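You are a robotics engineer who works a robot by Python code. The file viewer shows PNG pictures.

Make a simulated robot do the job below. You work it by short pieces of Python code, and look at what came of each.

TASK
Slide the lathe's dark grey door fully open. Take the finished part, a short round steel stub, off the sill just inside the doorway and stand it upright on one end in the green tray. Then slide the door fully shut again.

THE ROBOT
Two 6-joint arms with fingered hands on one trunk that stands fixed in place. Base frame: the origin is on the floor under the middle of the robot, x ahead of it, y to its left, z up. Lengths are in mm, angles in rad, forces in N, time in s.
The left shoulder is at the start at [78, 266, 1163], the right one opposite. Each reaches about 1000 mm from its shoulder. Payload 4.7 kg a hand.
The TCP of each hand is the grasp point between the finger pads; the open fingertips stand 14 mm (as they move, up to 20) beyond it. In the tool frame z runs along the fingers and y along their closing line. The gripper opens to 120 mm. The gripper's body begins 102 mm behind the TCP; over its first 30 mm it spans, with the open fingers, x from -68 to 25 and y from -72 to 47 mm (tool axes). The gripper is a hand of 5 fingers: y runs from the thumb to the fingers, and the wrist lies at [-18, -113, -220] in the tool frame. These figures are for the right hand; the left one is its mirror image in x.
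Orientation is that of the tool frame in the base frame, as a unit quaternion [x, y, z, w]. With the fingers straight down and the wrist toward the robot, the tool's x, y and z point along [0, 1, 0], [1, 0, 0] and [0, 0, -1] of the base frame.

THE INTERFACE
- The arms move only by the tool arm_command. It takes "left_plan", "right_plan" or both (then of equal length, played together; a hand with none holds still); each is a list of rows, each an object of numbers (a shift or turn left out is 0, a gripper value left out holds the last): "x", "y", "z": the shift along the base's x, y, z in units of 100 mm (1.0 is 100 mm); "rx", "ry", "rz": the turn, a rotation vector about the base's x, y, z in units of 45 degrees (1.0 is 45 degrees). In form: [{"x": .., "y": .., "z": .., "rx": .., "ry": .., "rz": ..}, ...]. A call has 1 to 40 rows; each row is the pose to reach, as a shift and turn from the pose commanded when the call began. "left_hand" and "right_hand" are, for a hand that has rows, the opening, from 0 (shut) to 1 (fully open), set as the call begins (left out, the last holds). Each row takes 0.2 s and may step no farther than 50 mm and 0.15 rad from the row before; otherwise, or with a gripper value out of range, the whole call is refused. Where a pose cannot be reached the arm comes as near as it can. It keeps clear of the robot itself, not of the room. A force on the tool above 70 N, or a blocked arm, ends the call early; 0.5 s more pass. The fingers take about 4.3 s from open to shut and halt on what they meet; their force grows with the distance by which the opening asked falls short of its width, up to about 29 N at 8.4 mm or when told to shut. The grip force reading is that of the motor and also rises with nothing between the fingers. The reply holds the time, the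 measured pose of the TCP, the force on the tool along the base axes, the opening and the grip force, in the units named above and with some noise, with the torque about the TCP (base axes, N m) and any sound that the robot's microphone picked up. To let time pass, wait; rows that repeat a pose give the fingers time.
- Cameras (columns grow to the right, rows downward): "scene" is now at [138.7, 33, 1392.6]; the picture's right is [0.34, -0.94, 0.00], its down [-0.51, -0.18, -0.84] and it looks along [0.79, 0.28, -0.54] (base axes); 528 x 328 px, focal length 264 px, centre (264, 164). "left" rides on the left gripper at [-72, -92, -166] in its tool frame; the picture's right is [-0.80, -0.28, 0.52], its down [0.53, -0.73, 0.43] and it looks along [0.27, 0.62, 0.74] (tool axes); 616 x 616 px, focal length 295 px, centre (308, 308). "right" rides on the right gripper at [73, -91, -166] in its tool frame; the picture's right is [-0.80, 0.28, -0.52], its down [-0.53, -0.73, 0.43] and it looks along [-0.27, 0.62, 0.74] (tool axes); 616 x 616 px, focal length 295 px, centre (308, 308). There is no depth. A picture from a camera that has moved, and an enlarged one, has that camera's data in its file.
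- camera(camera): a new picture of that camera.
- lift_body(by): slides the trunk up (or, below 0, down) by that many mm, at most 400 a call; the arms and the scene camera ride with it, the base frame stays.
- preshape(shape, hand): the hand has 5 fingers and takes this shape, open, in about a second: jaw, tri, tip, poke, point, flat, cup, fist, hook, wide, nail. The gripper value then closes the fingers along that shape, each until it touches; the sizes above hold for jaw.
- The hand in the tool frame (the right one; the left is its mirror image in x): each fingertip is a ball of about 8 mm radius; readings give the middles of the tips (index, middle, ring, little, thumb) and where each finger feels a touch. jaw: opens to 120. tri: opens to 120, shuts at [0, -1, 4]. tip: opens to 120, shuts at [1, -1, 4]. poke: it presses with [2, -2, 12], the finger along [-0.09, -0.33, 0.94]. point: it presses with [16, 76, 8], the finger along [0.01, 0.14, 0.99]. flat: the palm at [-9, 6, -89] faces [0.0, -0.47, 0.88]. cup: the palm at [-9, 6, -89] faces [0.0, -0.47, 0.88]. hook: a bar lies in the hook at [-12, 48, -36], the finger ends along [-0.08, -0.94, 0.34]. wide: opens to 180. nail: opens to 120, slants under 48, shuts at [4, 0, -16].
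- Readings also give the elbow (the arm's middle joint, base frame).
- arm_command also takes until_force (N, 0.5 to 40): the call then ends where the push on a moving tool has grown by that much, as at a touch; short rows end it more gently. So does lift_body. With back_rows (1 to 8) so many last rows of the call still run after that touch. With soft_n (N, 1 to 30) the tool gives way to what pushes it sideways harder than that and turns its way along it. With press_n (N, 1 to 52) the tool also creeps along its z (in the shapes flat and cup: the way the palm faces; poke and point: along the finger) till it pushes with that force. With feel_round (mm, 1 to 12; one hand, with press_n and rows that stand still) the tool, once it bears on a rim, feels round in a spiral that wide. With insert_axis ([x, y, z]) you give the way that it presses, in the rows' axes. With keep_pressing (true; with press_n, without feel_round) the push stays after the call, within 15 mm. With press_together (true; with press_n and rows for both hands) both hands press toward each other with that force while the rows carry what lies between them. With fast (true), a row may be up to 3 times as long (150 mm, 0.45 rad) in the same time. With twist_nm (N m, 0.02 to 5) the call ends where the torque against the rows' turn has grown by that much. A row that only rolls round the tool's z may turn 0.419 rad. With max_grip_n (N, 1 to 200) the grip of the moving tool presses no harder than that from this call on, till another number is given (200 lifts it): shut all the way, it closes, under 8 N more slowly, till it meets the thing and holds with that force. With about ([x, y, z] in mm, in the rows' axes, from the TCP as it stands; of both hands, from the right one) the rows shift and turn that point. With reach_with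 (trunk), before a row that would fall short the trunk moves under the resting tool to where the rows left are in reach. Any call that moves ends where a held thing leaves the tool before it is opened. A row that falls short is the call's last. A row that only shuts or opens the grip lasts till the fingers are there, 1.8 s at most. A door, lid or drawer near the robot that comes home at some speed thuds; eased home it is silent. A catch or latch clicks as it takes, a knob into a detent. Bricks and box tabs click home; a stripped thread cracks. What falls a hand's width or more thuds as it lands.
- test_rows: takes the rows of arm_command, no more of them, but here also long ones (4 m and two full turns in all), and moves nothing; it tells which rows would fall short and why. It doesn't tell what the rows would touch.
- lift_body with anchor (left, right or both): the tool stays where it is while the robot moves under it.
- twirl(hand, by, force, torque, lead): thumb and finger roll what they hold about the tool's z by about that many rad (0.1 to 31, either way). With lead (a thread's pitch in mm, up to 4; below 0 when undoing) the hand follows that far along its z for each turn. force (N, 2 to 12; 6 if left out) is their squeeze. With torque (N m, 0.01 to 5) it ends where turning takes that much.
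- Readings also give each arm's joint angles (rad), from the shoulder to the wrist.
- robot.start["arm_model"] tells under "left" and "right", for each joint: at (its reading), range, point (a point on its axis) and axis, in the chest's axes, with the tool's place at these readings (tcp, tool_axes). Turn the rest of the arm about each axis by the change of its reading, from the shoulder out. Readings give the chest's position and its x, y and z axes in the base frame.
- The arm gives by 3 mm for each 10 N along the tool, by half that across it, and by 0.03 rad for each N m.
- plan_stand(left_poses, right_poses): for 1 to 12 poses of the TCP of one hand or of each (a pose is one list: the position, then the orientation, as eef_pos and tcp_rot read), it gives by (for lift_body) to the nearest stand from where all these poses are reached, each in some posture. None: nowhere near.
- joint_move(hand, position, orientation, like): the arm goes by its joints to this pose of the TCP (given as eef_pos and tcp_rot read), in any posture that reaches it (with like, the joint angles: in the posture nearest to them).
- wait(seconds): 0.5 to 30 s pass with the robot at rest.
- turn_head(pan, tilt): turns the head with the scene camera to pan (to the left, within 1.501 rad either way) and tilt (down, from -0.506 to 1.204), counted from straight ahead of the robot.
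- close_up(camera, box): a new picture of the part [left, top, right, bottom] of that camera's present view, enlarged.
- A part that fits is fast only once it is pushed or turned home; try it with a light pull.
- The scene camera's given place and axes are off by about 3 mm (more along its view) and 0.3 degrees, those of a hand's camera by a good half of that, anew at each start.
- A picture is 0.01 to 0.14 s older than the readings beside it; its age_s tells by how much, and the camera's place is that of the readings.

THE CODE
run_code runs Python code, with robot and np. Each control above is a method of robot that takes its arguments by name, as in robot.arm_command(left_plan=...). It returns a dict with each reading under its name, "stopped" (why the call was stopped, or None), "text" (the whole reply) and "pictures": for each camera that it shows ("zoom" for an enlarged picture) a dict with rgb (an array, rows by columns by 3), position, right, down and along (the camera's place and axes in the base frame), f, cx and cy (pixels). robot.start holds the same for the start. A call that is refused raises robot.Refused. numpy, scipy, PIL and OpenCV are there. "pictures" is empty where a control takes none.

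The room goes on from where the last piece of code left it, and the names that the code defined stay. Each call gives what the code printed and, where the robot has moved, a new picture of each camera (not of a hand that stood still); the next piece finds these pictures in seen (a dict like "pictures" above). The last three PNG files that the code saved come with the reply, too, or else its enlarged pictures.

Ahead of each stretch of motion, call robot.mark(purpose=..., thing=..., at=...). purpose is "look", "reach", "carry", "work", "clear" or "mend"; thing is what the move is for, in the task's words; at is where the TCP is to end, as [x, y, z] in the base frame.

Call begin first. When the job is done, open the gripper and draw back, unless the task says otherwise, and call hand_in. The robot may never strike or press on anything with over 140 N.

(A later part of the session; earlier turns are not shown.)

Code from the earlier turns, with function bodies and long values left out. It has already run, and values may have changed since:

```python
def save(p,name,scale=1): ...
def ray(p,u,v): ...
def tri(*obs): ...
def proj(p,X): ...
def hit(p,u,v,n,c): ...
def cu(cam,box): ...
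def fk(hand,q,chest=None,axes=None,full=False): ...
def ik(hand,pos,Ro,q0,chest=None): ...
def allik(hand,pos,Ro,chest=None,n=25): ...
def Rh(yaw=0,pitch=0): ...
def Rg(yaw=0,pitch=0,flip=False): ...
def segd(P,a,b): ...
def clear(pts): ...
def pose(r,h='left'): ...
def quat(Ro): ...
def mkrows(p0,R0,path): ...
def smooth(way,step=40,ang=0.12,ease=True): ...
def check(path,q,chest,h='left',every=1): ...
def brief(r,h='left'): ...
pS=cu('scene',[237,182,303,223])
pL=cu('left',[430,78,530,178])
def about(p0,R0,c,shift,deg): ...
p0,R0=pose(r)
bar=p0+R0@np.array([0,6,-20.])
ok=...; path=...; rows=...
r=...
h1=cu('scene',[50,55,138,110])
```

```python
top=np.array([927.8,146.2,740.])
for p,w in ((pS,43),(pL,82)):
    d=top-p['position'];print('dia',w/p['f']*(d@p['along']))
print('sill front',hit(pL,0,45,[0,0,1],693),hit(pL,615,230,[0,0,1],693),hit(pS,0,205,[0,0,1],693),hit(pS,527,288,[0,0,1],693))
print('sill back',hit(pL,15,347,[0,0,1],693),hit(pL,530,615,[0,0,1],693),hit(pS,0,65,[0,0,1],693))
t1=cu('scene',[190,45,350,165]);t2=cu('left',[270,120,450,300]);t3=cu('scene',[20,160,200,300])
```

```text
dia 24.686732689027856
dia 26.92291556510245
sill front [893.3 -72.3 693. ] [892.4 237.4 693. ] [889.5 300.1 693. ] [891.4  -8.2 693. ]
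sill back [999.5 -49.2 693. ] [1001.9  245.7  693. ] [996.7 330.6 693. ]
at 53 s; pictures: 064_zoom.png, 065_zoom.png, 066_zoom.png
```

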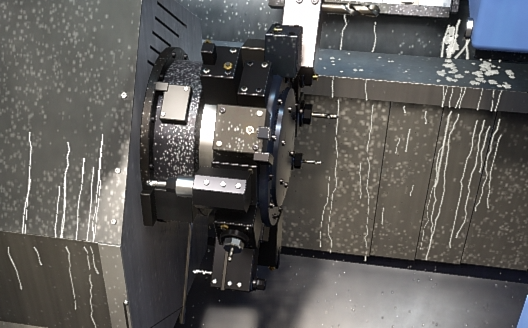

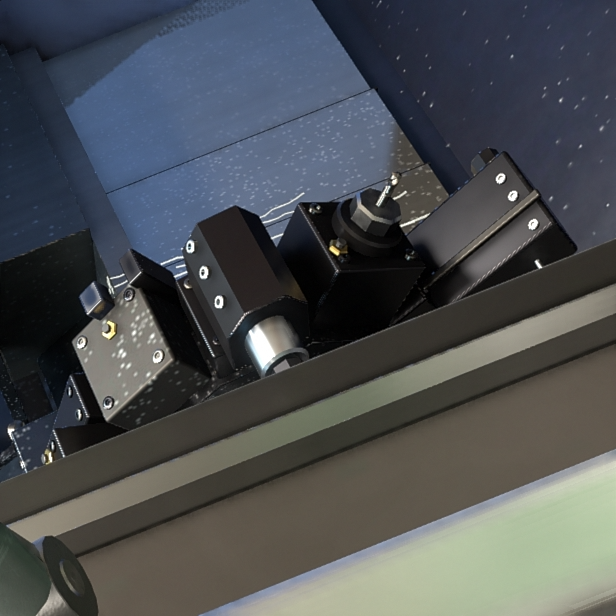

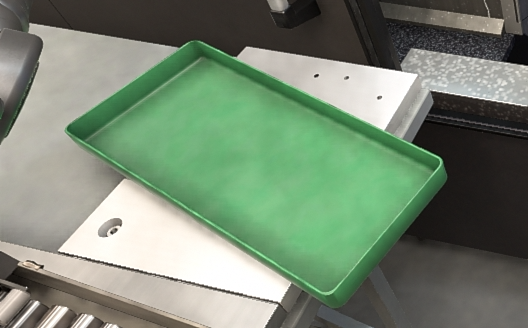

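```python
chz=lambda dz: np.array([5,2,1161.2+dz])
for pitch in (50,60,70):
  for yaw in (20,40,60):
    for dz in (0,-60,-120):
        q,e=ik('left',np.array([928,146,722.]),Rg(yaw,pitch,True),[.9,-.1,0,.7,.3,-1,-1.2],chz(dz))
        pts=fk('left',q,chz(dz),full=True)[2]
        if e<.003: print('pick',pitch,yaw,dz,q,pts[3].round(),clear(pts))
for pitch in (50,60):
 for T in ([510,560],[530,620],[560,690]):
  for yaw in (-40,-20,0,20,40):
        q,e=ik('left',np.array([*T,985.]),Rg(yaw,pitch,True),[.3,.6,0,1.6,1.3,-1,-1.5],chz(290))
        pts=fk('left',q,chz(290),full=True)[2]
        if e<.003: print('place',pitch,T,yaw,q,pts[3].round(),clear(pts))
```

```text
pick 50 20 0 [ 0.94  0.11  0.    0.67  0.61 -0.74 -1.5 ] [446. 253. 934.] ('trayB', 122)
pick 50 20 -60 [ 0.93  0.13  0.    0.86  0.54 -0.9  -1.38] [446. 260. 875.] ('rail', 127)
pick 50 20 -120 [ 0.97  0.15  0.    0.97  0.51 -1.03 -1.3 ] [455. 265. 828.] ('roll1', 122)
pick 50 40 0 [ 0.93  0.03  0.    0.72  0.06 -0.69 -0.86] [437. 219. 925.] ('rail', 152)
pick 50 40 -60 [ 0.93  0.04  0.    0.89  0.07 -0.87 -0.85] [439. 224. 868.] ('roll1', 141)
pick 50 40 -120 [ 0.97  0.06  0.    1.    0.08 -1.01 -0.85] [449. 227. 821.] ('roll1', 133)
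pick 50 60 0 [ 1.05 -0.04  0.    0.48 -0.46 -0.7  -0.18] [456. 178. 967.] ('trayB', 180)
pick 50 60 -60 [ 1.02 -0.03  0.    0.73 -0.37 -0.9  -0.32] [451. 184. 896.] ('roll1', 158)
pick 50 60 -120 [ 1.05 -0.02  0.    0.86 -0.32 -1.04 -0.39] [457. 187. 845.] ('roll2', 138)
pick 60 20 0 [ 1.12  0.15  0.    0.33  0.79 -0.76 -1.58] [ 484.  246. 1005.] ('trayB', 93)
pick 60 20 -60 [ 1.06  0.16  0.    0.64  0.66 -0.96 -1.38] [475. 260. 924.] ('trayB', 114)
pick 60 20 -120 [ 1.08  0.18  0.    0.77  0.63 -1.09 -1.28] [479. 266. 873.] ('roll1', 123)
pick 60 40 0 [ 1.02  0.07  0.    0.56  0.28 -0.74 -0.91] [462. 228. 963.] ('trayB', 129)
pick 60 40 -60 [ 1.01  0.09  0.    0.76  0.25 -0.93 -0.86] [462. 235. 901.] ('rail', 138)
pick 60 40 -120 [ 1.05  0.11  0.    0.88  0.25 -1.07 -0.82] [469. 239. 854.] ('roll1', 130)
pick 60 60 0 [ 1.09  0.01  0.    0.44 -0.18 -0.72 -0.29] [469. 193. 985.] ('trayB', 158)
pick 60 60 -60 [ 1.06  0.02  0.    0.69 -0.13 -0.93 -0.36] [465. 202. 914.] ('roll1', 156)
pick 60 60 -120 [ 1.09  0.04  0.    0.81 -0.1  -1.08 -0.39] [471. 205. 865.] ('roll2', 139)
pick 70 20 -120 [ 1.27  0.21  0.    0.37  0.78 -1.08 -1.36] [508. 255. 953.] ('trayB', 93)
pick 70 40 -60 [ 1.13  0.14  0.    0.53  0.46 -0.93 -0.9 ] [486. 241. 950.] ('trayB', 114)
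pick 70 40 -120 [ 1.14  0.16  0.    0.69  0.44 -1.09 -0.83] [489. 248. 896.] ('roll1', 129)
pick 70 60 0 [ 1.22  0.06  0.    0.17  0.13 -0.62 -0.41] [ 493.  200. 1040.] ('trayB', 144)
pick 70 60 -60 [ 1.12  0.08  0.    0.59  0.1  -0.94 -0.39] [479. 218. 939.] ('trayB', 142)
pick 70 60 -120 [ 1.14  0.1   0.    0.73  0.11 -1.1  -0.39] [484. 223. 888.] ('roll1', 135)
place 50 [510, 560] -40 [ 0.23  0.93  0.    1.08  1.78 -1.76 -2.78] [ 186.  603. 1212.] ('guard', 23)
place 50 [510, 560] -20 [ 0.04  0.98  0.    1.32  1.91 -1.38 -2.5 ] [ 117.  621. 1216.] ('guard', 7)
place 50 [510, 560] 0 [-0.12  1.01  0.    1.55  1.87 -0.99 -2.19] [  63.  628. 1223.] ('guard', 14)
place 50 [510, 560] 20 [-0.22  0.99  0.    1.75  1.53 -0.68 -1.68] [  28.  623. 1219.] ('guard', 47)
place 50 [510, 560] 40 [-0.24  0.91  0.    1.91  0.85 -0.64 -0.91] [  15.  602. 1192.] ('guard', 90)
place 50 [530, 620] -20 [ 0.18  0.99  0.    1.03  1.9  -1.52 -2.66] [ 164.  620. 1228.] ('guard', 9)
place 50 [530, 620] 0 [-0.02  1.03  0.    1.31  1.96 -1.11 -2.34] [  97.  632. 1231.] ('guard', 18)
place 50 [530, 620] 20 [-0.15  1.03  0.    1.54  1.75 -0.73 -1.91] [  54.  633. 1231.] ('guard', 6)
place 50 [530, 620] 40 [-0.19  0.98  0.    1.73  1.11 -0.57 -1.12] [  35.  622. 1215.] ('guard', 46)
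place 50 [560, 690] 0 [ 0.19  1.02  0.    0.91  1.95 -1.3  -2.54] [ 166.  626. 1239.] ('guard', 24)
place 50 [560, 690] 20 [ 0.    1.04  0.    1.24  1.9  -0.87 -2.14] [ 104.  634. 1235.] ('guard', 29)
place 50 [560, 690] 40 [-0.09  1.02  0.    1.47  1.44 -0.58 -1.47] [  74.  630. 1226.] ('guard', 16)
place 60 [510, 560] -40 [ 0.27  0.91  0.    1.12  1.64 -1.83 -2.62] [ 203.  597. 1212.] ('guard', 38)
place 60 [510, 560] -20 [ 0.11  0.97  0.    1.32  1.77 -1.5  -2.32] [ 144.  616. 1215.] ('guard', 21)
place 60 [510, 560] 0 [-0.03  1.    0.    1.51  1.76 -1.15 -2.  ] [  93.  627. 1222.] ('guard', 22)
place 60 [510, 560] 20 [-0.13  1.01  0.    1.69  1.54 -0.86 -1.55] [  57.  628. 1223.] ('guard', 43)
place 60 [510, 560] 40 [-0.18  0.96  0.    1.85  1.06 -0.76 -0.93] [  39.  616. 1207.] ('guard', 76)
place 60 [530, 620] -40 [ 0.45  0.92  0.    0.75  1.52 -1.92 -2.86] [ 260.  591. 1241.] ('guard', 65)
place 60 [530, 620] -20 [ 0.25  0.98  0.    1.02  1.75 -1.62 -2.49] [ 189.  615. 1230.] ('guard', 16)
place 60 [530, 620] 0 [ 0.07  1.02  0.    1.26  1.82 -1.26 -2.16] [ 128.  630. 1232.] ('guard', 5)
place 60 [530, 620] 20 [-0.06  1.04  0.    1.48  1.7  -0.92 -1.75] [  84.  635. 1234.] ('guard', 9)
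place 60 [530, 620] 40 [-0.13  1.02  0.    1.66  1.29 -0.72 -1.15] [  60.  630. 1226.] ('guard', 36)
place 60 [560, 690] -20 [ 0.69  0.95  0.    0.17  1.44 -1.76 -2.99] [ 326.  584. 1303.] ('guard', 99)
place 60 [560, 690] 0 [ 0.29  1.01  0.    0.84  1.79 -1.43 -2.39] [ 200.  621. 1246.] ('guard', 7)
place 60 [560, 690] 20 [ 0.1   1.04  0.    1.15  1.79 -1.06 -1.98] [ 137.  633. 1240.] ('guard', 18)
place 60 [560, 690] 40 [-0.01  1.04  0.    1.38  1.52 -0.77 -1.44] [ 101.  634. 1235.] ('guard', 11)
at 53 s; pictures: none, as the robot has not moved
```

```python
from scipy.spatial import cKDTree
print('turret',tri((t1,228,257),(t2,395,178)),tri((t1,222,184),(t2,204,272)),tri((t1,228,284),(t2,513,196)))
cl=[];nm=[]
def add(n,P): cl.append(np.array(P,float));nm.extend([n]*len(P))
for x in np.arange(-170,305,15):
    add('conv',np.linspace([x,384,995],[x,640,1082],20));add('conv2',np.linspace([x,640,1082],[x,900,1260],20))
for x in (250,270,290,308,-110,-135,-160): add('guard',np.linspace([x,635,1088],[x,830,1520],40))
TC=np.array([[366,389,990],[551,336,990],[684,812,990],[497,860,990]],float)
for i in range(4):
    for dz in (0,-35): add('tray',np.linspace(TC[i],TC[(i+1)%4],40)+[0,0,dz])
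for x in np.arange(250,725,15):
    add('table',np.linspace([x,450,952],[x,900,952],30));add('table',np.linspace([x,440,952],[x,440,880],6))
tree=cKDTree(np.vstack(cl))
def clear2(q,ch):
    p,Ro,pts=fk('left',q,ch,full=True)
    P=np.vstack([np.linspace(pts[2],pts[3],10),pts[3:4],np.linspace(pts[3],pts[4],4),np.linspace(pts[4],pts[5],9),(p+Ro@[-72,-92,-166])[None]])
    rad=np.r_[[50]*10,62,[50]*4,[42]*9,28]
    d,i=tree.query(P);k=np.argmin(d-rad);return round(float((d-rad)[k])),nm[i[k]],int(k)
res=[]
for pitch in (45,55,65,75):
 for T in ([500,440],[525,480],[540,530]):
  q=np.array([0,.9,0,1.8,1.,-.8,-1.])
  for yaw in (40,60,80,100,120,140):
        q1,e=ik('left',np.array([*T,987.]),Rg(yaw,pitch,True),q,chz(298))
        if e<.003: q=q1;res.append((clear2(q,chz(298)),pitch,T,yaw,q,fk('left',q,chz(298),full=True)[2][3].round()))
  q=np.array([0.3,.9,0,1.1,1.6,-1.8,-2.6])
  for yaw in (-20,-40,-60):
        q1,e=ik('left',np.array([*T,987.]),Rg(yaw,pitch,True),q,chz(298))
        if e<.003: q=q1;res.append((clear2(q,chz(298)),pitch,T,yaw,q,fk('left',q,chz(298),full=True)[2][3].round()))
for x in res:
    if x[0][0]>20: print(*x)
```

```text
turret (array([1214.3,  275.5,  860.8]), [0.4, 0.4]) (array([1219.6,  285. , 1016.3]), [2.0, 2.0]) (array([1265.6,  289.1,  758.3]), [2.9, 2.9])
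(44, 'conv', 10) 45 [500, 440] 100 [ 0.01  0.05  0.    2.04 -0.7  -1.41 -0.21] [ 109.  286. 1033.]
(57, 'conv', 10) 45 [500, 440] 120 [ 0.15  0.03  0.    1.88 -0.9  -1.64  0.04] [ 166.  275. 1042.]
(53, 'conv', 10) 45 [500, 440] 140 [ 0.28  0.07  0.    1.7  -0.96 -1.91  0.28] [ 225.  289. 1059.]
(32, 'conv', 10) 45 [525, 480] 140 [ 0.33  0.17  0.    1.61 -0.84 -1.9   0.33] [ 246.  329. 1072.]
(27, 'conv', 14) 45 [540, 530] 40 [-0.18  0.77  0.    1.91  0.68 -0.68 -0.93] [  32.  563. 1153.]
(29, 'conv', 10) 45 [540, 530] 140 [ 0.35  0.28  0.    1.54 -0.72 -1.87  0.37] [ 257.  373. 1087.]
(27, 'conv', 10) 55 [500, 440] 120 [ 0.13  0.1   0.    1.97 -0.69 -1.7   0.12] [ 160.  308. 1042.]
(34, 'conv', 10) 55 [500, 440] 140 [ 0.25  0.12  0.    1.82 -0.8  -1.92  0.37] [ 210.  310. 1056.]
(21, 'guard', 14) 55 [500, 440] -20 [ 0.01  0.84  0.    1.67  1.65 -1.34 -2.12] [ 106.  585. 1176.]
(32, 'guard', 14) 55 [500, 440] -60 [ 0.29  0.74  0.    1.33  1.55 -1.99 -2.68] [ 218.  547. 1170.]
(23, 'conv', 10) 55 [525, 480] 40 [-0.14  0.73  0.    2.    0.72 -0.9  -0.83] [  46.  552. 1142.]
(40, 'conv', 14) 55 [540, 530] 40 [-0.12  0.83  0.    1.87  0.87 -0.8  -0.91] [  56.  582. 1171.]
(22, 'guard', 14) 65 [500, 440] -20 [ 0.09  0.81  0.    1.64  1.56 -1.51 -1.96] [ 140.  576. 1171.]
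(31, 'guard', 14) 65 [500, 440] -40 [ 0.21  0.77  0.    1.5   1.54 -1.8  -2.25] [ 188.  558. 1168.]
(33, 'conv', 10) 65 [525, 480] 40 [-0.08  0.79  0.    1.93  0.91 -0.99 -0.81] [  72.  571. 1158.]
(21, 'guard', 14) 65 [525, 480] -40 [ 0.29  0.79  0.    1.32  1.53 -1.84 -2.37] [ 216.  563. 1185.]
(33, 'guard', 17) 65 [540, 530] 40 [-0.06  0.88  0.    1.8   1.05 -0.92 -0.91] [  82.  595. 1185.]
(32, 'conv', 10) 65 [540, 530] 60 [-0.05  0.79  0.    1.91  0.63 -1.01 -0.41] [  81.  569. 1157.]
(29, 'conv', 10) 75 [500, 440] 40 [-0.06  0.77  0.    1.97  0.99 -1.14 -0.71] [  79.  564. 1152.]
(35, 'guard', 14) 75 [500, 440] -20 [ 0.18  0.77  0.    1.59  1.47 -1.68 -1.83] [ 176.  560. 1165.]
(46, 'conv', 10) 75 [500, 440] -40 [ 0.28  0.72  0.    1.48  1.41 -1.94 -2.12] [ 218.  540. 1162.]
(40, 'guard', 14) 75 [525, 480] 40 [-0.01  0.83  0.    1.84  1.09 -1.09 -0.8 ] [  98.  581. 1171.]
(28, 'conv', 10) 75 [525, 480] 60 [-0.04  0.76  0.    1.95  0.75 -1.12 -0.35] [  89.  561. 1150.]
(23, 'guard', 14) 75 [525, 480] -20 [ 0.25  0.8   0.    1.42  1.49 -1.71 -1.94] [ 201.  567. 1182.]
(48, 'guard', 14) 75 [525, 480] -40 [ 0.36  0.75  0.    1.3   1.39 -1.96 -2.25] [ 244.  546. 1182.]
(36, 'guard', 14) 75 [540, 530] 60 [-0.02  0.85  0.    1.82  0.87 -1.03 -0.43] [  97.  587. 1177.]
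(29, 'conv', 10) 75 [540, 530] 80 [-0.    0.76  0.    1.9   0.53 -1.16 -0.01] [ 102.  562. 1151.]
(45, 'guard', 13) 75 [540, 530] -40 [ 0.43  0.79  0.    1.1   1.36 -1.98 -2.41] [ 267.  555. 1206.]
at 53 s; pictures: none, as the robot has not moved
```

```python
p0,R0=pose(r);q=np.array(r['left_joint angles']);ch=np.array(r['chest position'])
open_pose=(p0.copy(),R0.copy())
zh_=R0[:,2]*[1,1,0];zh_/=np.linalg.norm(zh_);yt=R0[:,1]
path=smooth([(p0,R0),(p0+11*yt-18*zh_,R0),(p0+14*yt-62*zh_,R0),(np.array([742,690,1200.]),Rg(14,21,True))],step=22)
qq=q
for p,Ro in path:
    qq,e=ik('left',p,Ro,qq,ch);print(p.round(),qq,round(e,3),clear2(qq,ch))
Rp=Rg(40,45,True)
Gp=np.array([928,146,722.])
P1=Gp-70*Rp[:,2]+[0,0,290]
path2=smooth([path[-1],([775,480,1230],Rg(10,28,True)),([850,230,1170],Rg(28,40,True)),(P1,Rp)],step=44)
for p,Ro in path2:
    qq,e=ik('left',p,Ro,qq,ch);print(p.round(),qq,round(e,3),clear2(qq,ch))
```

```text
[ 807.  742. 1188.] [ 0.7   0.97  0.    0.53  2.01 -1.01 -2.79] 0.0 (56, 'guard', 13)
[ 795.  731. 1188.] [ 0.6   0.99  0.    0.71  2.01 -0.95 -2.69] 0.0 (30, 'guard', 13)
[ 777.  725. 1188.] [ 0.51  1.01  0.    0.85  2.03 -0.89 -2.62] 0.0 (6, 'guard', 14)
[ 759.  719. 1188.] [ 0.43  1.04  0.    0.96  2.06 -0.84 -2.57] 0.0 (-15, 'guard', 14)
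[ 747.  705. 1192.] [ 0.38  1.06  0.    1.05  2.06 -0.83 -2.52] 0.0 (-23, 'guard', 14)
[ 743.  695. 1197.] [ 0.36  1.07  0.    1.1   2.06 -0.82 -2.49] 0.0 (-23, 'guard', 14)
[ 742.  690. 1200.] [ 0.35  1.07  0.    1.12  2.06 -0.82 -2.47] 0.0 (-23, 'guard', 14)
[ 744.  672. 1205.] [ 0.35  1.07  0.    1.19  2.   -0.8  -2.39] 0.0 (-17, 'guard', 14)
[ 748.  637. 1214.] [ 0.34  1.06  0.    1.29  1.89 -0.78 -2.24] 0.0 (-6, 'guard', 14)
[ 754.  595. 1221.] [ 0.36  1.03  0.    1.4   1.74 -0.78 -2.07] 0.0 (11, 'guard', 14)
[ 761.  553. 1227.] [ 0.38  0.99  0.    1.48  1.6  -0.81 -1.91] 0.0 (29, 'guard', 10)
[ 769.  512. 1229.] [ 0.42  0.93  0.    1.54  1.46 -0.85 -1.78] 0.0 (37, 'guard', 10)
[ 777.  470. 1230.] [ 0.46  0.86  0.    1.6   1.32 -0.91 -1.65] 0.0 (50, 'guard', 10)
[ 787.  428. 1227.] [ 0.5   0.76  0.    1.66  1.11 -0.98 -1.48] 0.0 (72, 'guard', 10)
[ 799.  388. 1220.] [ 0.54  0.65  0.    1.69  0.93 -1.05 -1.37] 0.0 (83, 'conv', 10)
[ 811.  348. 1211.] [ 0.58  0.53  0.    1.69  0.77 -1.12 -1.29] 0.0 (88, 'conv', 10)
[ 824.  309. 1200.] [ 0.62  0.42  0.    1.67  0.62 -1.17 -1.24] 0.0 (99, 'conv', 10)
[ 837.  271. 1186.] [ 0.66  0.31  0.    1.63  0.47 -1.19 -1.2 ] 0.0 (103, 'tray', 10)
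[ 849.  233. 1171.] [ 0.7   0.21  0.    1.57  0.34 -1.19 -1.15] 0.0 (113, 'tray', 10)
[ 861.  197. 1151.] [ 0.72  0.11  0.    1.48  0.2  -1.15 -1.09] 0.0 (130, 'tray', 10)
[ 871.  166. 1123.] [ 0.74  0.04  0.    1.38  0.09 -1.08 -1.03] 0.0 (150, 'tray', 10)
[ 881.  139. 1093.] [ 0.76 -0.02  0.    1.25 -0.02 -0.99 -0.95] 0.0 (171, 'tray', 10)
[ 887.  122. 1071.] [ 0.79 -0.05  0.    1.16 -0.09 -0.93 -0.88] 0.0 (185, 'tray', 10)
[ 890.  114. 1061.] [ 0.8  -0.07  0.    1.11 -0.12 -0.9  -0.84] 0.0 (191, 'tray', 10)
at 53 s; pictures: none, as the robot has not moved
```

```python
def chk(path,q,ch,bar=None,half=44):
    for p,Ro in path:
        q,e=ik('left',p,Ro,q,ch);ex=''
        if bar is not None:
            tips=np.array([[-7,half,5],[13,half,5],[33,half,0],[51,half,-15],[0,-half,4],[0,half+8,-25],[0,-half-6,-25]])@Ro.T+p
            d=np.maximum(np.abs(tips[:,:2]-bar)-[10,13],0);d=np.linalg.norm(d,axis=1)-8;ex=('fing',d[[0,1,2,3,5]].min().round(),'thumb',d[[4,6]].min().round())
        print(p.round(),q,round(e,3),clear2(q,ch),*ex)
    return q
print('done before',clear2(np.array([0.53,0.82,0,1.2,1.83,-1.04,-2.46]),ch),clear2(np.array([0.628, 0.913, 0.0, 0.824, 1.988, -1.185, -2.719]),ch),clear2(q,ch))
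path=smooth([(p0,R0),([792,731,1189],Rg(8,21,True)),([755,726,1197],Rg(-4,24,True)),([733,712,1210],Rg(-15,28,True)),([733,660,1230],Rg(-25,32,True)),([765,540,1245],Rg(-22,34,True)),([800,380,1235],Rg(0,36,True))],step=30)
qq=chk(path,q,ch,bar=[787,727])
print(robot.test_rows(left_plan=mkrows(p0,R0,path))['text'])
```

```text
done before (66, 'guard', 10) (63, 'guard', 13) (64, 'guard', 13)
[ 806.  741. 1188.] [ 0.79  0.97  0.    0.35  2.   -1.13 -2.89] 0.0 (74, 'guard', 14) fing 18.0 thumb 36.0
[ 792.  731. 1189.] [ 0.88  0.98  0.    0.17  1.98 -1.29 -3.  ] 0.005 (86, 'guard', 14) fing 18.0 thumb 27.0
[ 772.  728. 1192.] [ 0.88  1.01  0.    0.17  1.95 -1.4  -3.  ] 0.033 (77, 'guard', 14) fing 21.0 thumb 24.0
[ 754.  726. 1197.] [ 0.87  1.03  0.    0.18  1.92 -1.5  -3.  ] 0.064 (69, 'guard', 14) fing 28.0 thumb 25.0
[ 738.  719. 1204.] [ 0.89  1.05  0.    0.18  1.87 -1.6  -3.  ] 0.089 (68, 'guard', 14) fing 44.0 thumb 27.0
[ 733.  706. 1213.] [ 0.93  1.05  0.    0.18  1.8  -1.68 -3.  ] 0.117 (78, 'guard', 14) fing 60.0 thumb 21.0
[ 733.  680. 1224.] [ 0.98  1.04  0.    0.17  1.72 -1.76 -3.  ] 0.107 (98, 'guard', 14) fing 84.0 thumb 17.0
[ 733.  653. 1231.] [ 1.01  1.02  0.    0.17  1.67 -1.81 -2.99] 0.08 (117, 'guard', 14) fing 110.0 thumb 24.0
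[ 738.  625. 1237.] [ 1.04  1.    0.    0.17  1.66 -1.83 -2.95] 0.018 (133, 'guard', 14) fing 133.0 thumb 43.0
[ 746.  598. 1241.] [ 0.9   0.98  0.    0.49  1.79 -1.76 -2.74] 0.0 (115, 'guard', 13) fing 155.0 thumb 60.0
[ 755.  572. 1244.] [ 0.83  0.97  0.    0.67  1.82 -1.69 -2.61] 0.0 (106, 'guard', 10) fing 179.0 thumb 83.0
[ 764.  545. 1245.] [ 0.8   0.95  0.    0.79  1.82 -1.63 -2.52] 0.0 (101, 'guard', 10) fing 204.0 thumb 108.0
[ 770.  517. 1245.] [ 0.74  0.93  0.    0.97  1.82 -1.51 -2.37] 0.0 (89, 'guard', 10) fing 232.0 thumb 135.0
[ 777.  489. 1244.] [ 0.69  0.91  0.    1.12  1.77 -1.4  -2.23] 0.0 (82, 'guard', 10) fing 259.0 thumb 163.0
[ 783.  462. 1243.] [ 0.66  0.87  0.    1.24  1.69 -1.31 -2.09] 0.0 (81, 'guard', 10) fing 288.0 thumb 191.0
[ 789.  434. 1242.] [ 0.65  0.83  0.    1.35  1.58 -1.25 -1.95] 0.0 (85, 'guard', 10) fing 316.0 thumb 220.0
[ 795.  406. 1239.] [ 0.64  0.78  0.    1.44  1.45 -1.21 -1.81] 0.0 (93, 'guard', 10) fing 344.0 thumb 249.0
[ 798.  388. 1236.] [ 0.64  0.74  0.    1.49  1.36 -1.19 -1.73] 0.0 (101, 'guard', 10) fing 362.0 thumb 267.0
[ 800.  380. 1235.] [ 0.64  0.72  0.    1.51  1.32 -1.19 -1.69] 0.0 (105, 'guard', 10) fing 370.0 thumb 276.0
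left hand would fall short: row 3, 4, 5, 6, 7, 8, 9 (row 3: joint 6 at its end (1 is at the shoulder); short by 16.0 mm and 0.105 rad; another posture of the arm reaches the last pose; with reach_with the robot looks for a place from which the rows are in reach)
left fingertips at the last pose, as now bent (base frame): [[794.0, 364.0, 1225.0], [804.0, 379.0, 1243.0], [814.0, 377.0, 1261.0], [814.0, 363.0, 1284.0], [792.0, 378.0, 1233.0]]
at 53 s; pictures: scene
```

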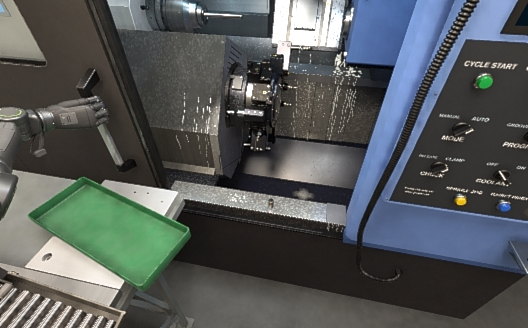

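```python
WOUT=[([792,731,1190],Rg(11,21,True)),([755,724,1202],Rg(3,25,True)),([735,709,1214],Rg(-3,28,True)),([734,660,1230],Rg(-11,31,True)),([765,540,1240],Rg(-10,33,True)),([800,380,1225],Rg(10,36,True))]
path=smooth([(p0,R0)]+WOUT,step=30)
qq=chk(path,q,ch,bar=[787,727])
rows=mkrows(p0,R0,path)
t=robot.test_rows(left_plan=rows)['text'];print(t)
```

```text
[ 803.  739. 1188.] [ 0.74  0.98  0.    0.45  2.01 -1.09 -2.83] 0.0 (63, 'guard', 14) fing 18.0 thumb 34.0
[ 783.  729. 1192.] [ 0.71  1.    0.    0.49  2.02 -1.19 -2.81] 0.0 (49, 'guard', 14) fing 19.0 thumb 25.0
[ 756.  724. 1202.] [ 0.71  1.04  0.    0.48  2.   -1.33 -2.79] 0.0 (39, 'guard', 14) fing 25.0 thumb 27.0
[ 735.  711. 1213.] [ 0.71  1.07  0.    0.52  1.98 -1.44 -2.75] 0.0 (34, 'guard', 14) fing 48.0 thumb 31.0
[ 734.  685. 1224.] [ 0.73  1.07  0.    0.56  1.95 -1.51 -2.7 ] 0.0 (45, 'guard', 14) fing 73.0 thumb 26.0
[ 734.  657. 1230.] [ 0.72  1.06  0.    0.65  1.93 -1.54 -2.64] 0.0 (51, 'guard', 13) fing 101.0 thumb 26.0
[ 738.  629. 1234.] [ 0.65  1.05  0.    0.82  1.95 -1.46 -2.53] 0.0 (43, 'guard', 13) fing 127.0 thumb 43.0
[ 746.  601. 1237.] [ 0.63  1.03  0.    0.94  1.93 -1.41 -2.44] 0.0 (47, 'guard', 13) fing 153.0 thumb 65.0
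[ 755.  574. 1239.] [ 0.63  1.01  0.    1.02  1.89 -1.37 -2.36] 0.0 (55, 'guard', 13) fing 178.0 thumb 86.0
[ 763.  546. 1240.] [ 0.62  0.98  0.    1.09  1.85 -1.33 -2.29] 0.0 (60, 'guard', 10) fing 204.0 thumb 110.0
[ 770.  518. 1240.] [ 0.6   0.95  0.    1.21  1.77 -1.25 -2.16] 0.0 (59, 'guard', 10) fing 232.0 thumb 137.0
[ 777.  490. 1239.] [ 0.58  0.92  0.    1.32  1.67 -1.18 -2.01] 0.0 (61, 'guard', 10) fing 260.0 thumb 165.0
[ 783.  462. 1237.] [ 0.58  0.87  0.    1.42  1.54 -1.14 -1.86] 0.0 (66, 'guard', 10) fing 288.0 thumb 194.0
[ 789.  434. 1234.] [ 0.58  0.81  0.    1.5   1.39 -1.11 -1.72] 0.0 (75, 'guard', 10) fing 315.0 thumb 223.0
[ 795.  406. 1230.] [ 0.59  0.75  0.    1.57  1.24 -1.12 -1.58] 0.0 (88, 'guard', 10) fing 342.0 thumb 252.0
[ 798.  388. 1227.] [ 0.59  0.7   0.    1.6   1.13 -1.13 -1.5 ] 0.0 (99, 'guard', 10) fing 359.0 thumb 272.0
[ 800.  380. 1225.] [ 0.6   0.68  0.    1.62  1.09 -1.13 -1.47] 0.0 (102, 'conv', 10) fing 367.0 thumb 280.0
every row is in reach
left fingertips at the last pose, as now bent (base frame): [[797.0, 364.0, 1215.0], [804.0, 380.0, 1233.0], [815.0, 380.0, 1251.0], [816.0, 366.0, 1274.0], [792.0, 377.0, 1223.0]]
at 53 s; pictures: scene
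```

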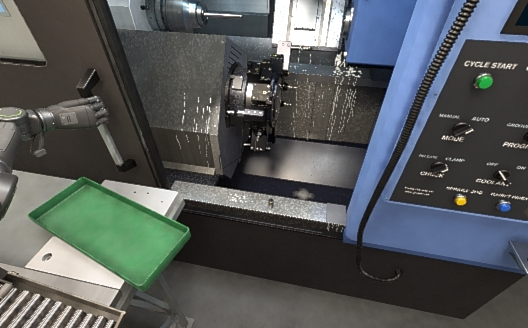

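```python
WOUT=[([792,731,1190],Rg(10.5,21,True)),([757,724,1202],Rg(2,25,True)),([739,709,1214],Rg(-4,28,True)),([738,660,1230],Rg(-13,31,True)),([765,540,1240],Rg(-12,33,True)),([800,380,1225],Rg(10,36,True))]
path=smooth([(p0,R0)]+WOUT,step=30)
rows=mkrows(p0,R0,path)
t=robot.test_rows(left_plan=rows)['text'];print(t)
if t.startswith('every row'):
    robot.mark(purpose='clear',thing="handle of the lathe's dark grey door",at=[800,380,1225])
    r=robot.arm_command(left_plan=[{}],left_hand=0.6);brief(r)
    if r['left_grip_width']>50:
        p1,R1=pose(r)
        path=smooth([(p1,R1)]+WOUT,step=30)
        r=robot.arm_command(left_plan=mkrows(p1,R1,path));brief(r)
```

```text
every row is in reach
left fingertips at the last pose, as now bent (base frame): [[797.0, 364.0, 1215.0], [804.0, 380.0, 1233.0], [815.0, 380.0, 1251.0], [816.0, 366.0, 1274.0], [792.0, 377.0, 1223.0]]
t 56.8 stopped: None
  eef_pos [811.7, 744.0, 1188.9]
  tcp_rot [0.811, 0.11, 0.569, -0.084]
  contact_force [-0.2, 0.1, 0.1]
  ft_torque [0.01, -0.01, -0.02]
  grip_width 71.0
  gripper_force 0.0
  joint angles [0.716, 0.976, 0.0, 0.524, 2.002, -1.021, -2.78]
  elbow [327.1, 585.5, 1314.0]
  chest [6.1, 3.2, 1450.7]
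  > left_mean force: [0.49, -0.53, -0.33]
  > left_fingertips: [[-7.8, 44.3, 5.0], [13.3, 43.5, 4.0], [32.4, 45.3, 0.1], [50.1, 47.8, -15.5], [0.3, -45.9, 3.1]]
  > left joints allow a turn about the tool's z of: [1.047, -0.873]
t 61.5 stopped: None
  eef_pos [796.3, 384.7, 1222.9]
  tcp_rot [0.888, 0.08, 0.451, -0.04]
  contact_force [0.1, -0.8, -0.2]
  ft_torque [0.01, 0.04, 0.02]
  grip_width 71.0
  gripper_force 0.0
  joint angles [0.585, 0.686, 0.0, 1.641, 1.086, -1.133, -1.452]
  elbow [329.1, 512.7, 1205.4]
  chest [6.9, 2.5, 1450.6]
  > left_fingertips: [[-7.8, 44.3, 5.0], [13.3, 43.5, 4.0], [32.4, 45.3, 0.1], [50.1, 47.8, -15.5], [0.3, -45.9, 3.1]]
  > left joints allow a turn about the tool's z of: [1.396, -3.84]
at 62 s; pictures: scene, left
```

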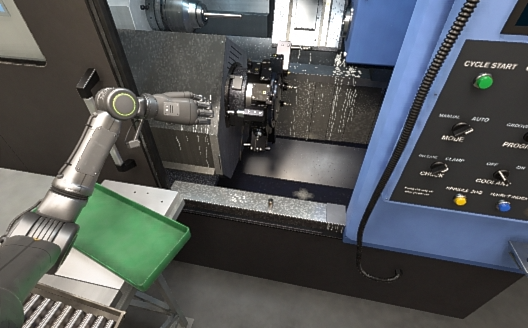

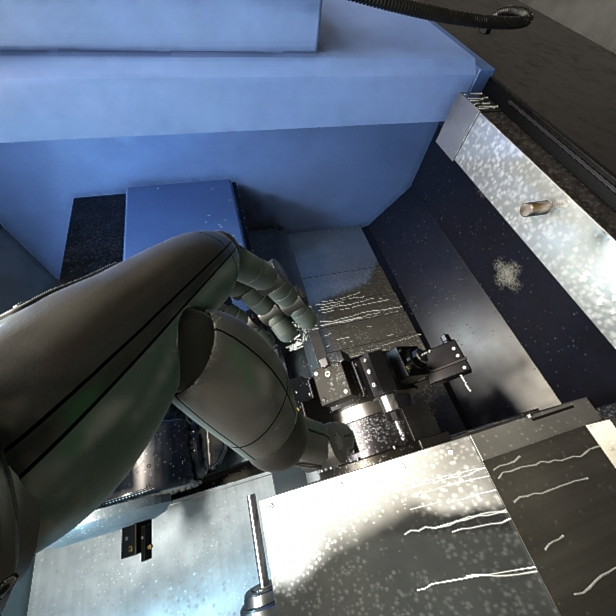

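```python
h3=cu('scene',[50,55,138,110]); pL2=cu('left',[485,158,585,258])
robot.mark(purpose='reach',thing="finished part, the steel stub",at=[928,146,722])
r=robot.preshape(shape='tri',hand='left');print(r['left_fingertips'])
p1,R1=pose(r)
P1=Gp-75*Rp[:,2]+[0,0,300]
path=smooth([(p1,R1),([850,230,1170],Rg(28,41,True)),(P1,Rp)],step=42)
rows=mkrows(p1,R1,path)
t=robot.test_rows(left_plan=rows)['text'];print(t)
qq=ik('left',P1,Rp,[.8,-.07,0,1.1,-.1,-.9,-.84],chz(290))[0];print([clear2(qq,chz(d)) for d in (290,200,100,-10)])
if t.startswith('every row'):
    r=robot.arm_command(left_plan=rows,left_hand=0.5);brief(r)
    if r['stopped'] is None:
        r=robot.lift_body(by=-300);brief(r)
```

```text
[[-9.9, 65.7, 5.3], [10.6, 67.6, 5.7], [29.9, -7.9, -59.6], [42.8, -10.9, -67.9], [-0.4, -69.2, 1.7]]
every row is in reach
left fingertips at the last pose, as now bent (base frame): [[927.0, 58.0, 1065.0], [940.0, 67.0, 1079.0], [865.0, 104.0, 1139.0], [866.0, 108.0, 1154.0], [844.0, 165.0, 1074.0]]
[(194, 'tray', 10), (140, 'tray', 10), (119, 'tray', 10), (103, 'conv', 1)]
t 65.9 stopped: None
  eef_pos [887.6, 113.1, 1072.2]
  tcp_rot [0.868, 0.314, 0.361, -0.132]
  contact_force [-0.2, 0.4, 0.2]
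  ft_torque [-0.01, 0.0, 0.01]
  grip_width 60.2
  gripper_force 0.1
  joint angles [0.792, -0.073, 0.0, 1.164, -0.124, -0.949, -0.855]
  elbow [391.9, 192.9, 1170.1]
  chest [7.7, 0.5, 1450.5]
  > left_fingertips: [[-10.4, 38.8, 5.0], [9.8, 38.6, 4.5], [29.7, -7.5, -65.1], [43.0, -10.1, -72.7], [-0.6, -40.3, 3.6]]
  > left joints allow a turn about the tool's z of: [1.047, -1.047]
t 70.0 stopped: None
  eef_pos [888.4, 112.9, 774.5]
  tcp_rot [0.868, 0.314, 0.361, -0.132]
  contact_force [0.6, 0.7, -0.8]
  ft_torque [-0.03, 0.01, 0.01]
  grip_width 60.2
  gripper_force 0.0
  joint angles [0.798, -0.072, 0.0, 1.159, -0.122, -0.948, -0.855]
  elbow [395.5, 192.6, 867.1]
  chest [6.7, 0.0, 1151.2]
  > left_fingertips: [[-10.4, 38.8, 5.0], [9.8, 38.6, 4.5], [29.7, -7.5, -65.1], [43.0, -10.1, -72.7], [-0.6, -40.3, 3.6]]
at 70 s; pictures: scene, right, left, 075_zoom.png, 076_zoom.png
```

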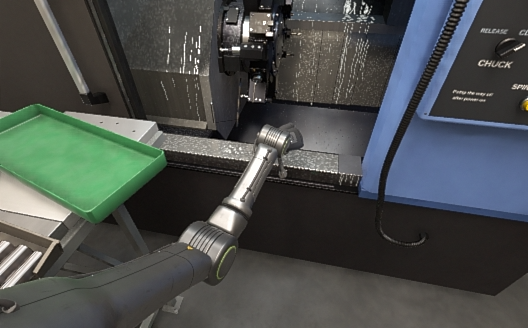

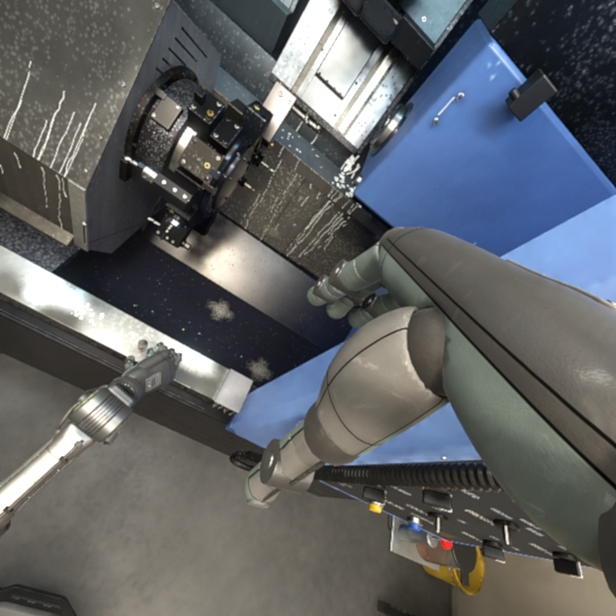

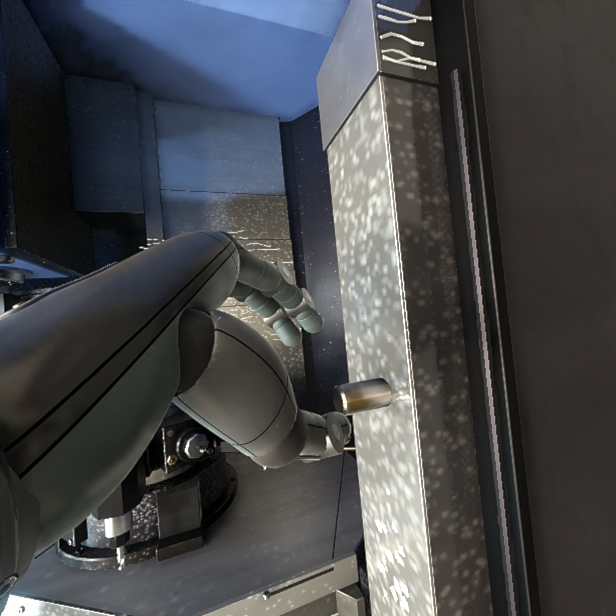

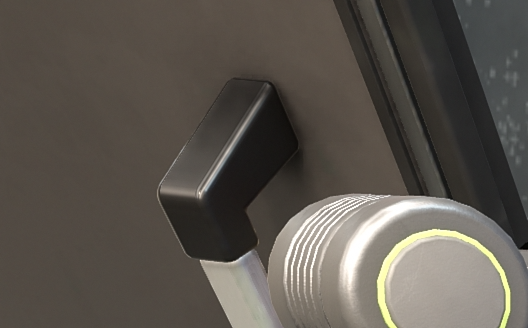

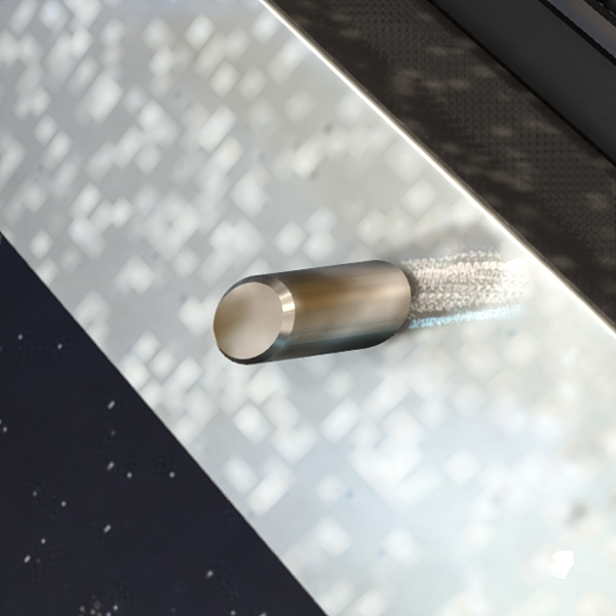

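```python
pL3=cu('left',[310,345,414,449]); pR=cu('right',[95,305,199,409])
print(proj(pL3,top),proj(pL3,[927.5,145.9,693]),proj(pR,top),proj(pL2,top))
```

```text
[178.9 321. ] [462.23 261.9 ] [291.26 226.03] [246.44 316.5 ]
at 70 s; pictures: 082_zoom.png, 083_zoom.png
```

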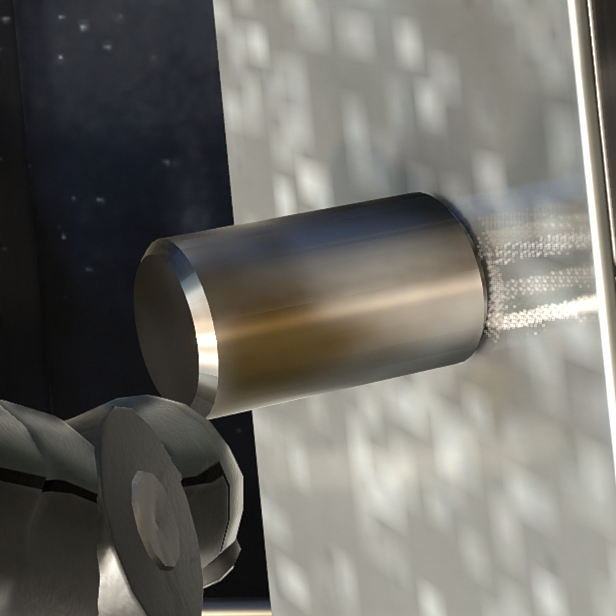

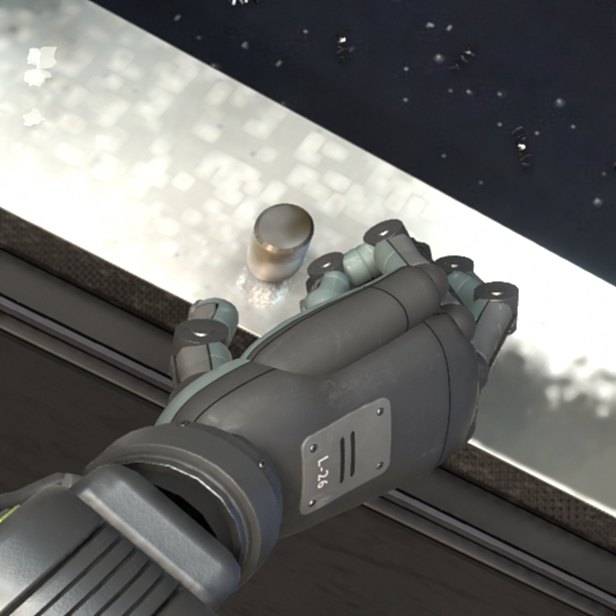

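```python
def triw(*obs):
    x,_=tri(*obs);A=np.zeros((3,3));b=np.zeros(3);rs=[]
    for p,u,v in obs:
        o,d=ray(p,u,v);M=np.eye(3)-np.outer(d,d);w=1/(1.5**2+(0.004*np.linalg.norm(x-o))**2);A+=w*M;b+=w*M@o;rs.append((o,M))
    x=np.linalg.solve(A,b);return x.round(1),[round(float(np.linalg.norm(M@(x-o))),1) for o,M in rs]
T_,e=triw((pS,271,145),(pL,229,338),(pL2,248,320),(pL3,166,328),(pR,284,226));print(T_,e)
B_,e=triw((pS,270,197),(pL,360,285),(pL2,380,302),(pL3,452,275));print(B_,e)
print(triw((pL,229,338),(pL2,248,320),(pL3,166,328)))
p1,R1=pose(r)
tips=np.array(r['left_fingertips'])@R1.T+p1
for i in (0,1,4): print(tips[i].round(1),proj(pR,tips[i]),proj(pL3,tips[i]),proj(seen['left'],tips[i]))
a=ray(pL3,290,213)[1];b=ray(pL3,335,391)[1];print('dia',np.arccos(a@b)*np.linalg.norm((T_+B_)/2-pL3['position']),pL3['position'])
```

```text
[927.3 147.2 741.8] [2.1, 0.5, 0.9, 0.7, 2.0]
[927.  147.6 694.8] [2.1, 0.6, 1.7, 0.4]
(array([928. , 147.2, 741.6]), [0.2, 1.0, 0.4])
[910.3  80.7 763.5] [407.47 309.96] [  23.49 -124.15] [313.96 324.04]
[920.9  89.7 778.2] [407.79 271.84] [-102.69  -44.52] [292.66 337.49]
[864.2 145.2 771.6] [210.65 320.78] [167.39 520.37] [338.25 432.84]
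dia 25.2860514634119 [700.1  72.9 841.3]
at 70 s; pictures: none, as the robot has not moved
```

```python
C=np.array([927.5,147.3,722.5]);pin=np.array([0,-0.7,4.5])
Gp=C-Rp@pin;print(Gp)
robot.mark(purpose='reach',thing="finished part, the steel stub",at=[float(v) for v in Gp])
path=smooth([(p1,R1),(Gp,Rp)],step=16)
rows=mkrows(p1,R1,path)
t=robot.test_rows(left_plan=rows)['text'];print(t)
if t.startswith('every row'):
    r=robot.arm_command(left_plan=rows,left_hand=0.38);brief(r)
    g1=cu('left',[250,300,400,450]);g2=cu('right',[95,305,199,409])
```

```text
[925.51 144.72 725.68]
every row is in reach
left fingertips at the last pose, as now bent (base frame): [[947.0, 112.0, 715.0], [957.0, 120.0, 730.0], [900.0, 134.0, 793.0], [902.0, 138.0, 807.0], [900.0, 176.0, 723.0]]
t 71.7 stopped: None
  eef_pos [924.3, 144.3, 726.1]
  tcp_rot [0.869, 0.315, 0.358, -0.129]
  contact_force [-1.1, 0.5, 0.0]
  ft_torque [0.01, 0.03, 0.03]
  grip_width 46.7
  gripper_force 0.1
  joint angles [0.864, -0.003, 0.0, 0.873, -0.049, -0.724, -0.846]
  elbow [420.4, 215.2, 890.7]
  chest [6.9, 0.1, 1151.3]
  > left_fingertips: [[-10.5, 31.0, 5.0], [10.7, 31.0, 5.4], [29.9, -9.4, -66.2], [43.0, -10.1, -72.7], [-0.2, -32.3, 2.7]]
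  > left joints allow a turn about the tool's z of: [0.698, -1.222]
at 72 s; pictures: scene, left, 086_zoom.png, 087_zoom.png
```

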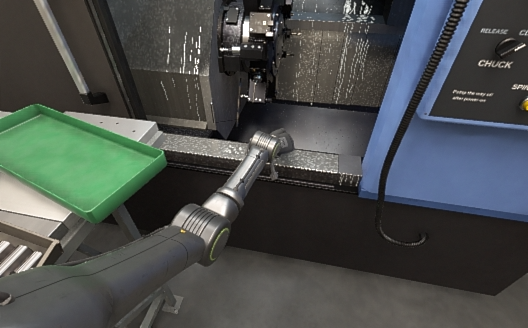

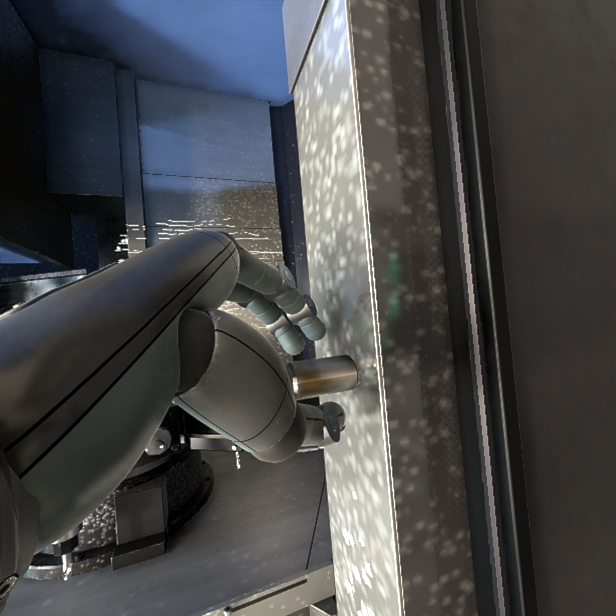

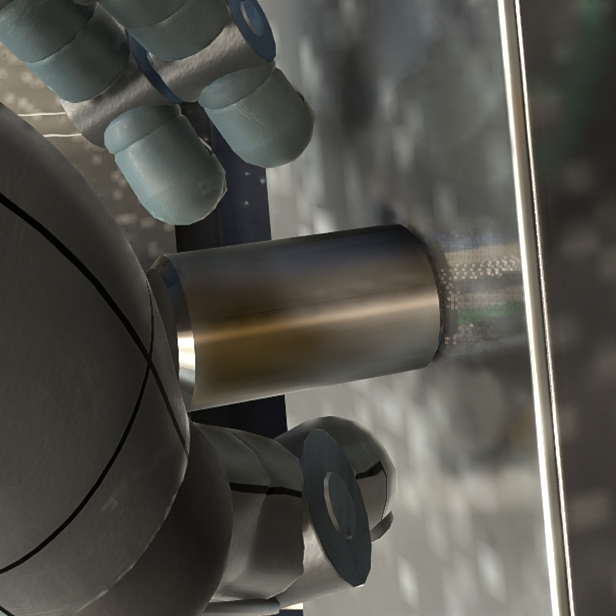

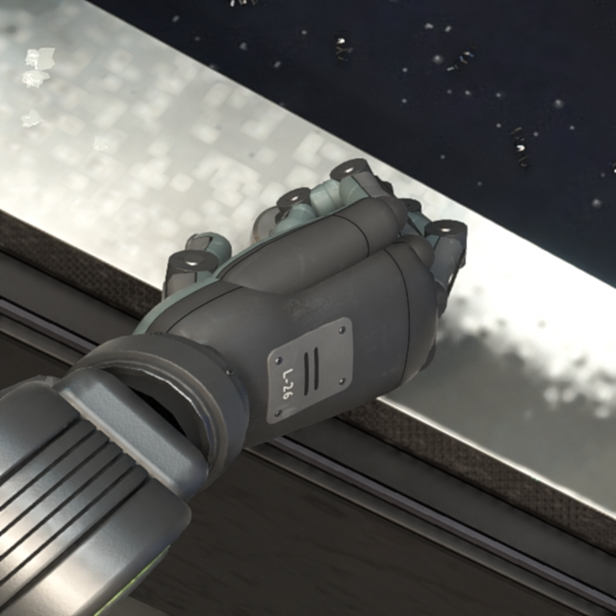

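```python
r=robot.arm_command(left_plan=[{}],left_hand=0.0,max_grip_n=12);brief(r)
g3=cu('left',[250,300,400,450])
```

```text
t 74.9 stopped: None
  eef_pos [923.2, 142.3, 726.0]
  tcp_rot [0.868, 0.319, 0.358, -0.13]
  contact_force [0.0, -0.5, -0.3]
  ft_torque [-0.04, -0.01, 0.01]
  grip_width 18.9
  gripper_force 8.3
  joint angles [0.866, -0.005, 0.0, 0.867, -0.065, -0.724, -0.831]
  elbow [417.6, 210.1, 892.5]
  chest [6.9, 0.1, 1151.3]
  > left_mean force: [-0.06, -0.04, 0.16]
  > left_fingertips: [[-11.4, 13.0, 3.9], [11.1, 13.9, 3.7], [29.8, -6.2, -76.8], [44.4, -7.1, -83.0], [-0.3, -23.1, 3.4]]
  > left_touch: [[-7.9, 7.4, 6.0], [9.0, 8.0, 2.0], -, -, [0.7, -16.0, 3.5]]
  > left joints allow a turn about the tool's z of: [0.698, -1.222]
at 75 s; pictures: scene, left, 090_zoom.png
```

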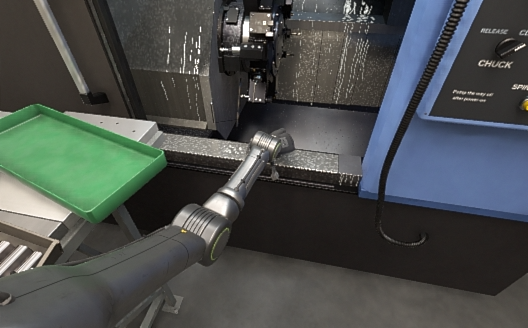

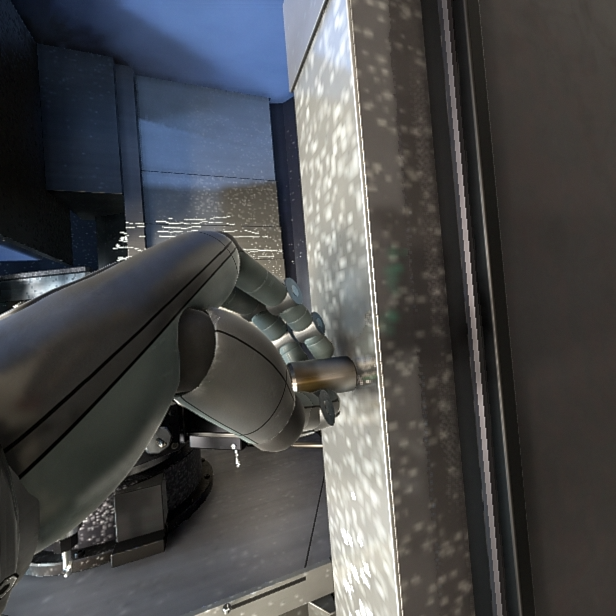

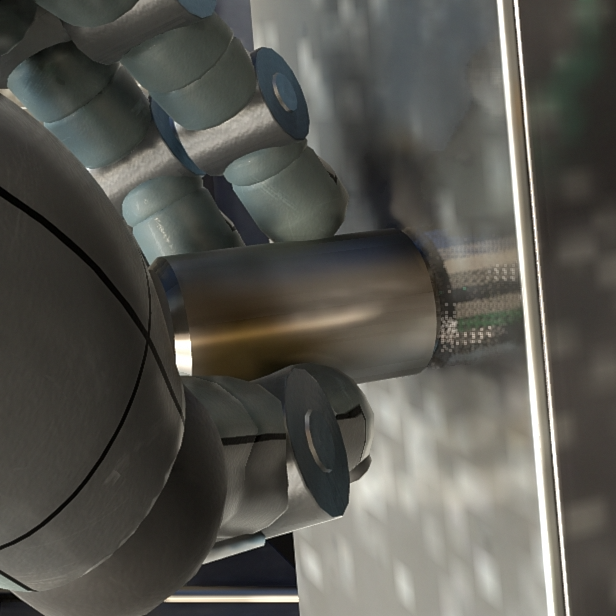

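```python
pg,Rgr=pose(r)
robot.mark(purpose='carry',thing="finished part, the steel stub",at=[505,480,987])
r=robot.lift_body(by=306);brief(r)
g4=cu('left',[250,300,400,450])
```

```text
t 79.1 stopped: None
  eef_pos [923.6, 142.8, 1031.4]
  tcp_rot [0.868, 0.32, 0.356, -0.13]
  contact_force [-0.2, 0.6, -0.6]
  ft_torque [0.01, 0.0, -0.03]
  grip_width 17.0
  gripper_force 12.1
  joint angles [0.86, -0.007, 0.0, 0.878, -0.063, -0.728, -0.833]
  elbow [418.2, 213.8, 1196.5]
  chest [9.0, -0.4, 1458.3]
  > left_fingertips: [[-11.1, 11.4, 5.0], [11.1, 13.9, 3.7], [29.7, -4.9, -77.7], [43.6, -6.7, -83.4], [0.0, -21.3, 3.0]]
  > left_touch: [[-8.1, 6.8, 7.0], [7.6, 8.5, 2.6], -, -, [1.2, -15.6, 4.4]]
at 79 s; pictures: scene, right, left, 093_zoom.png
```

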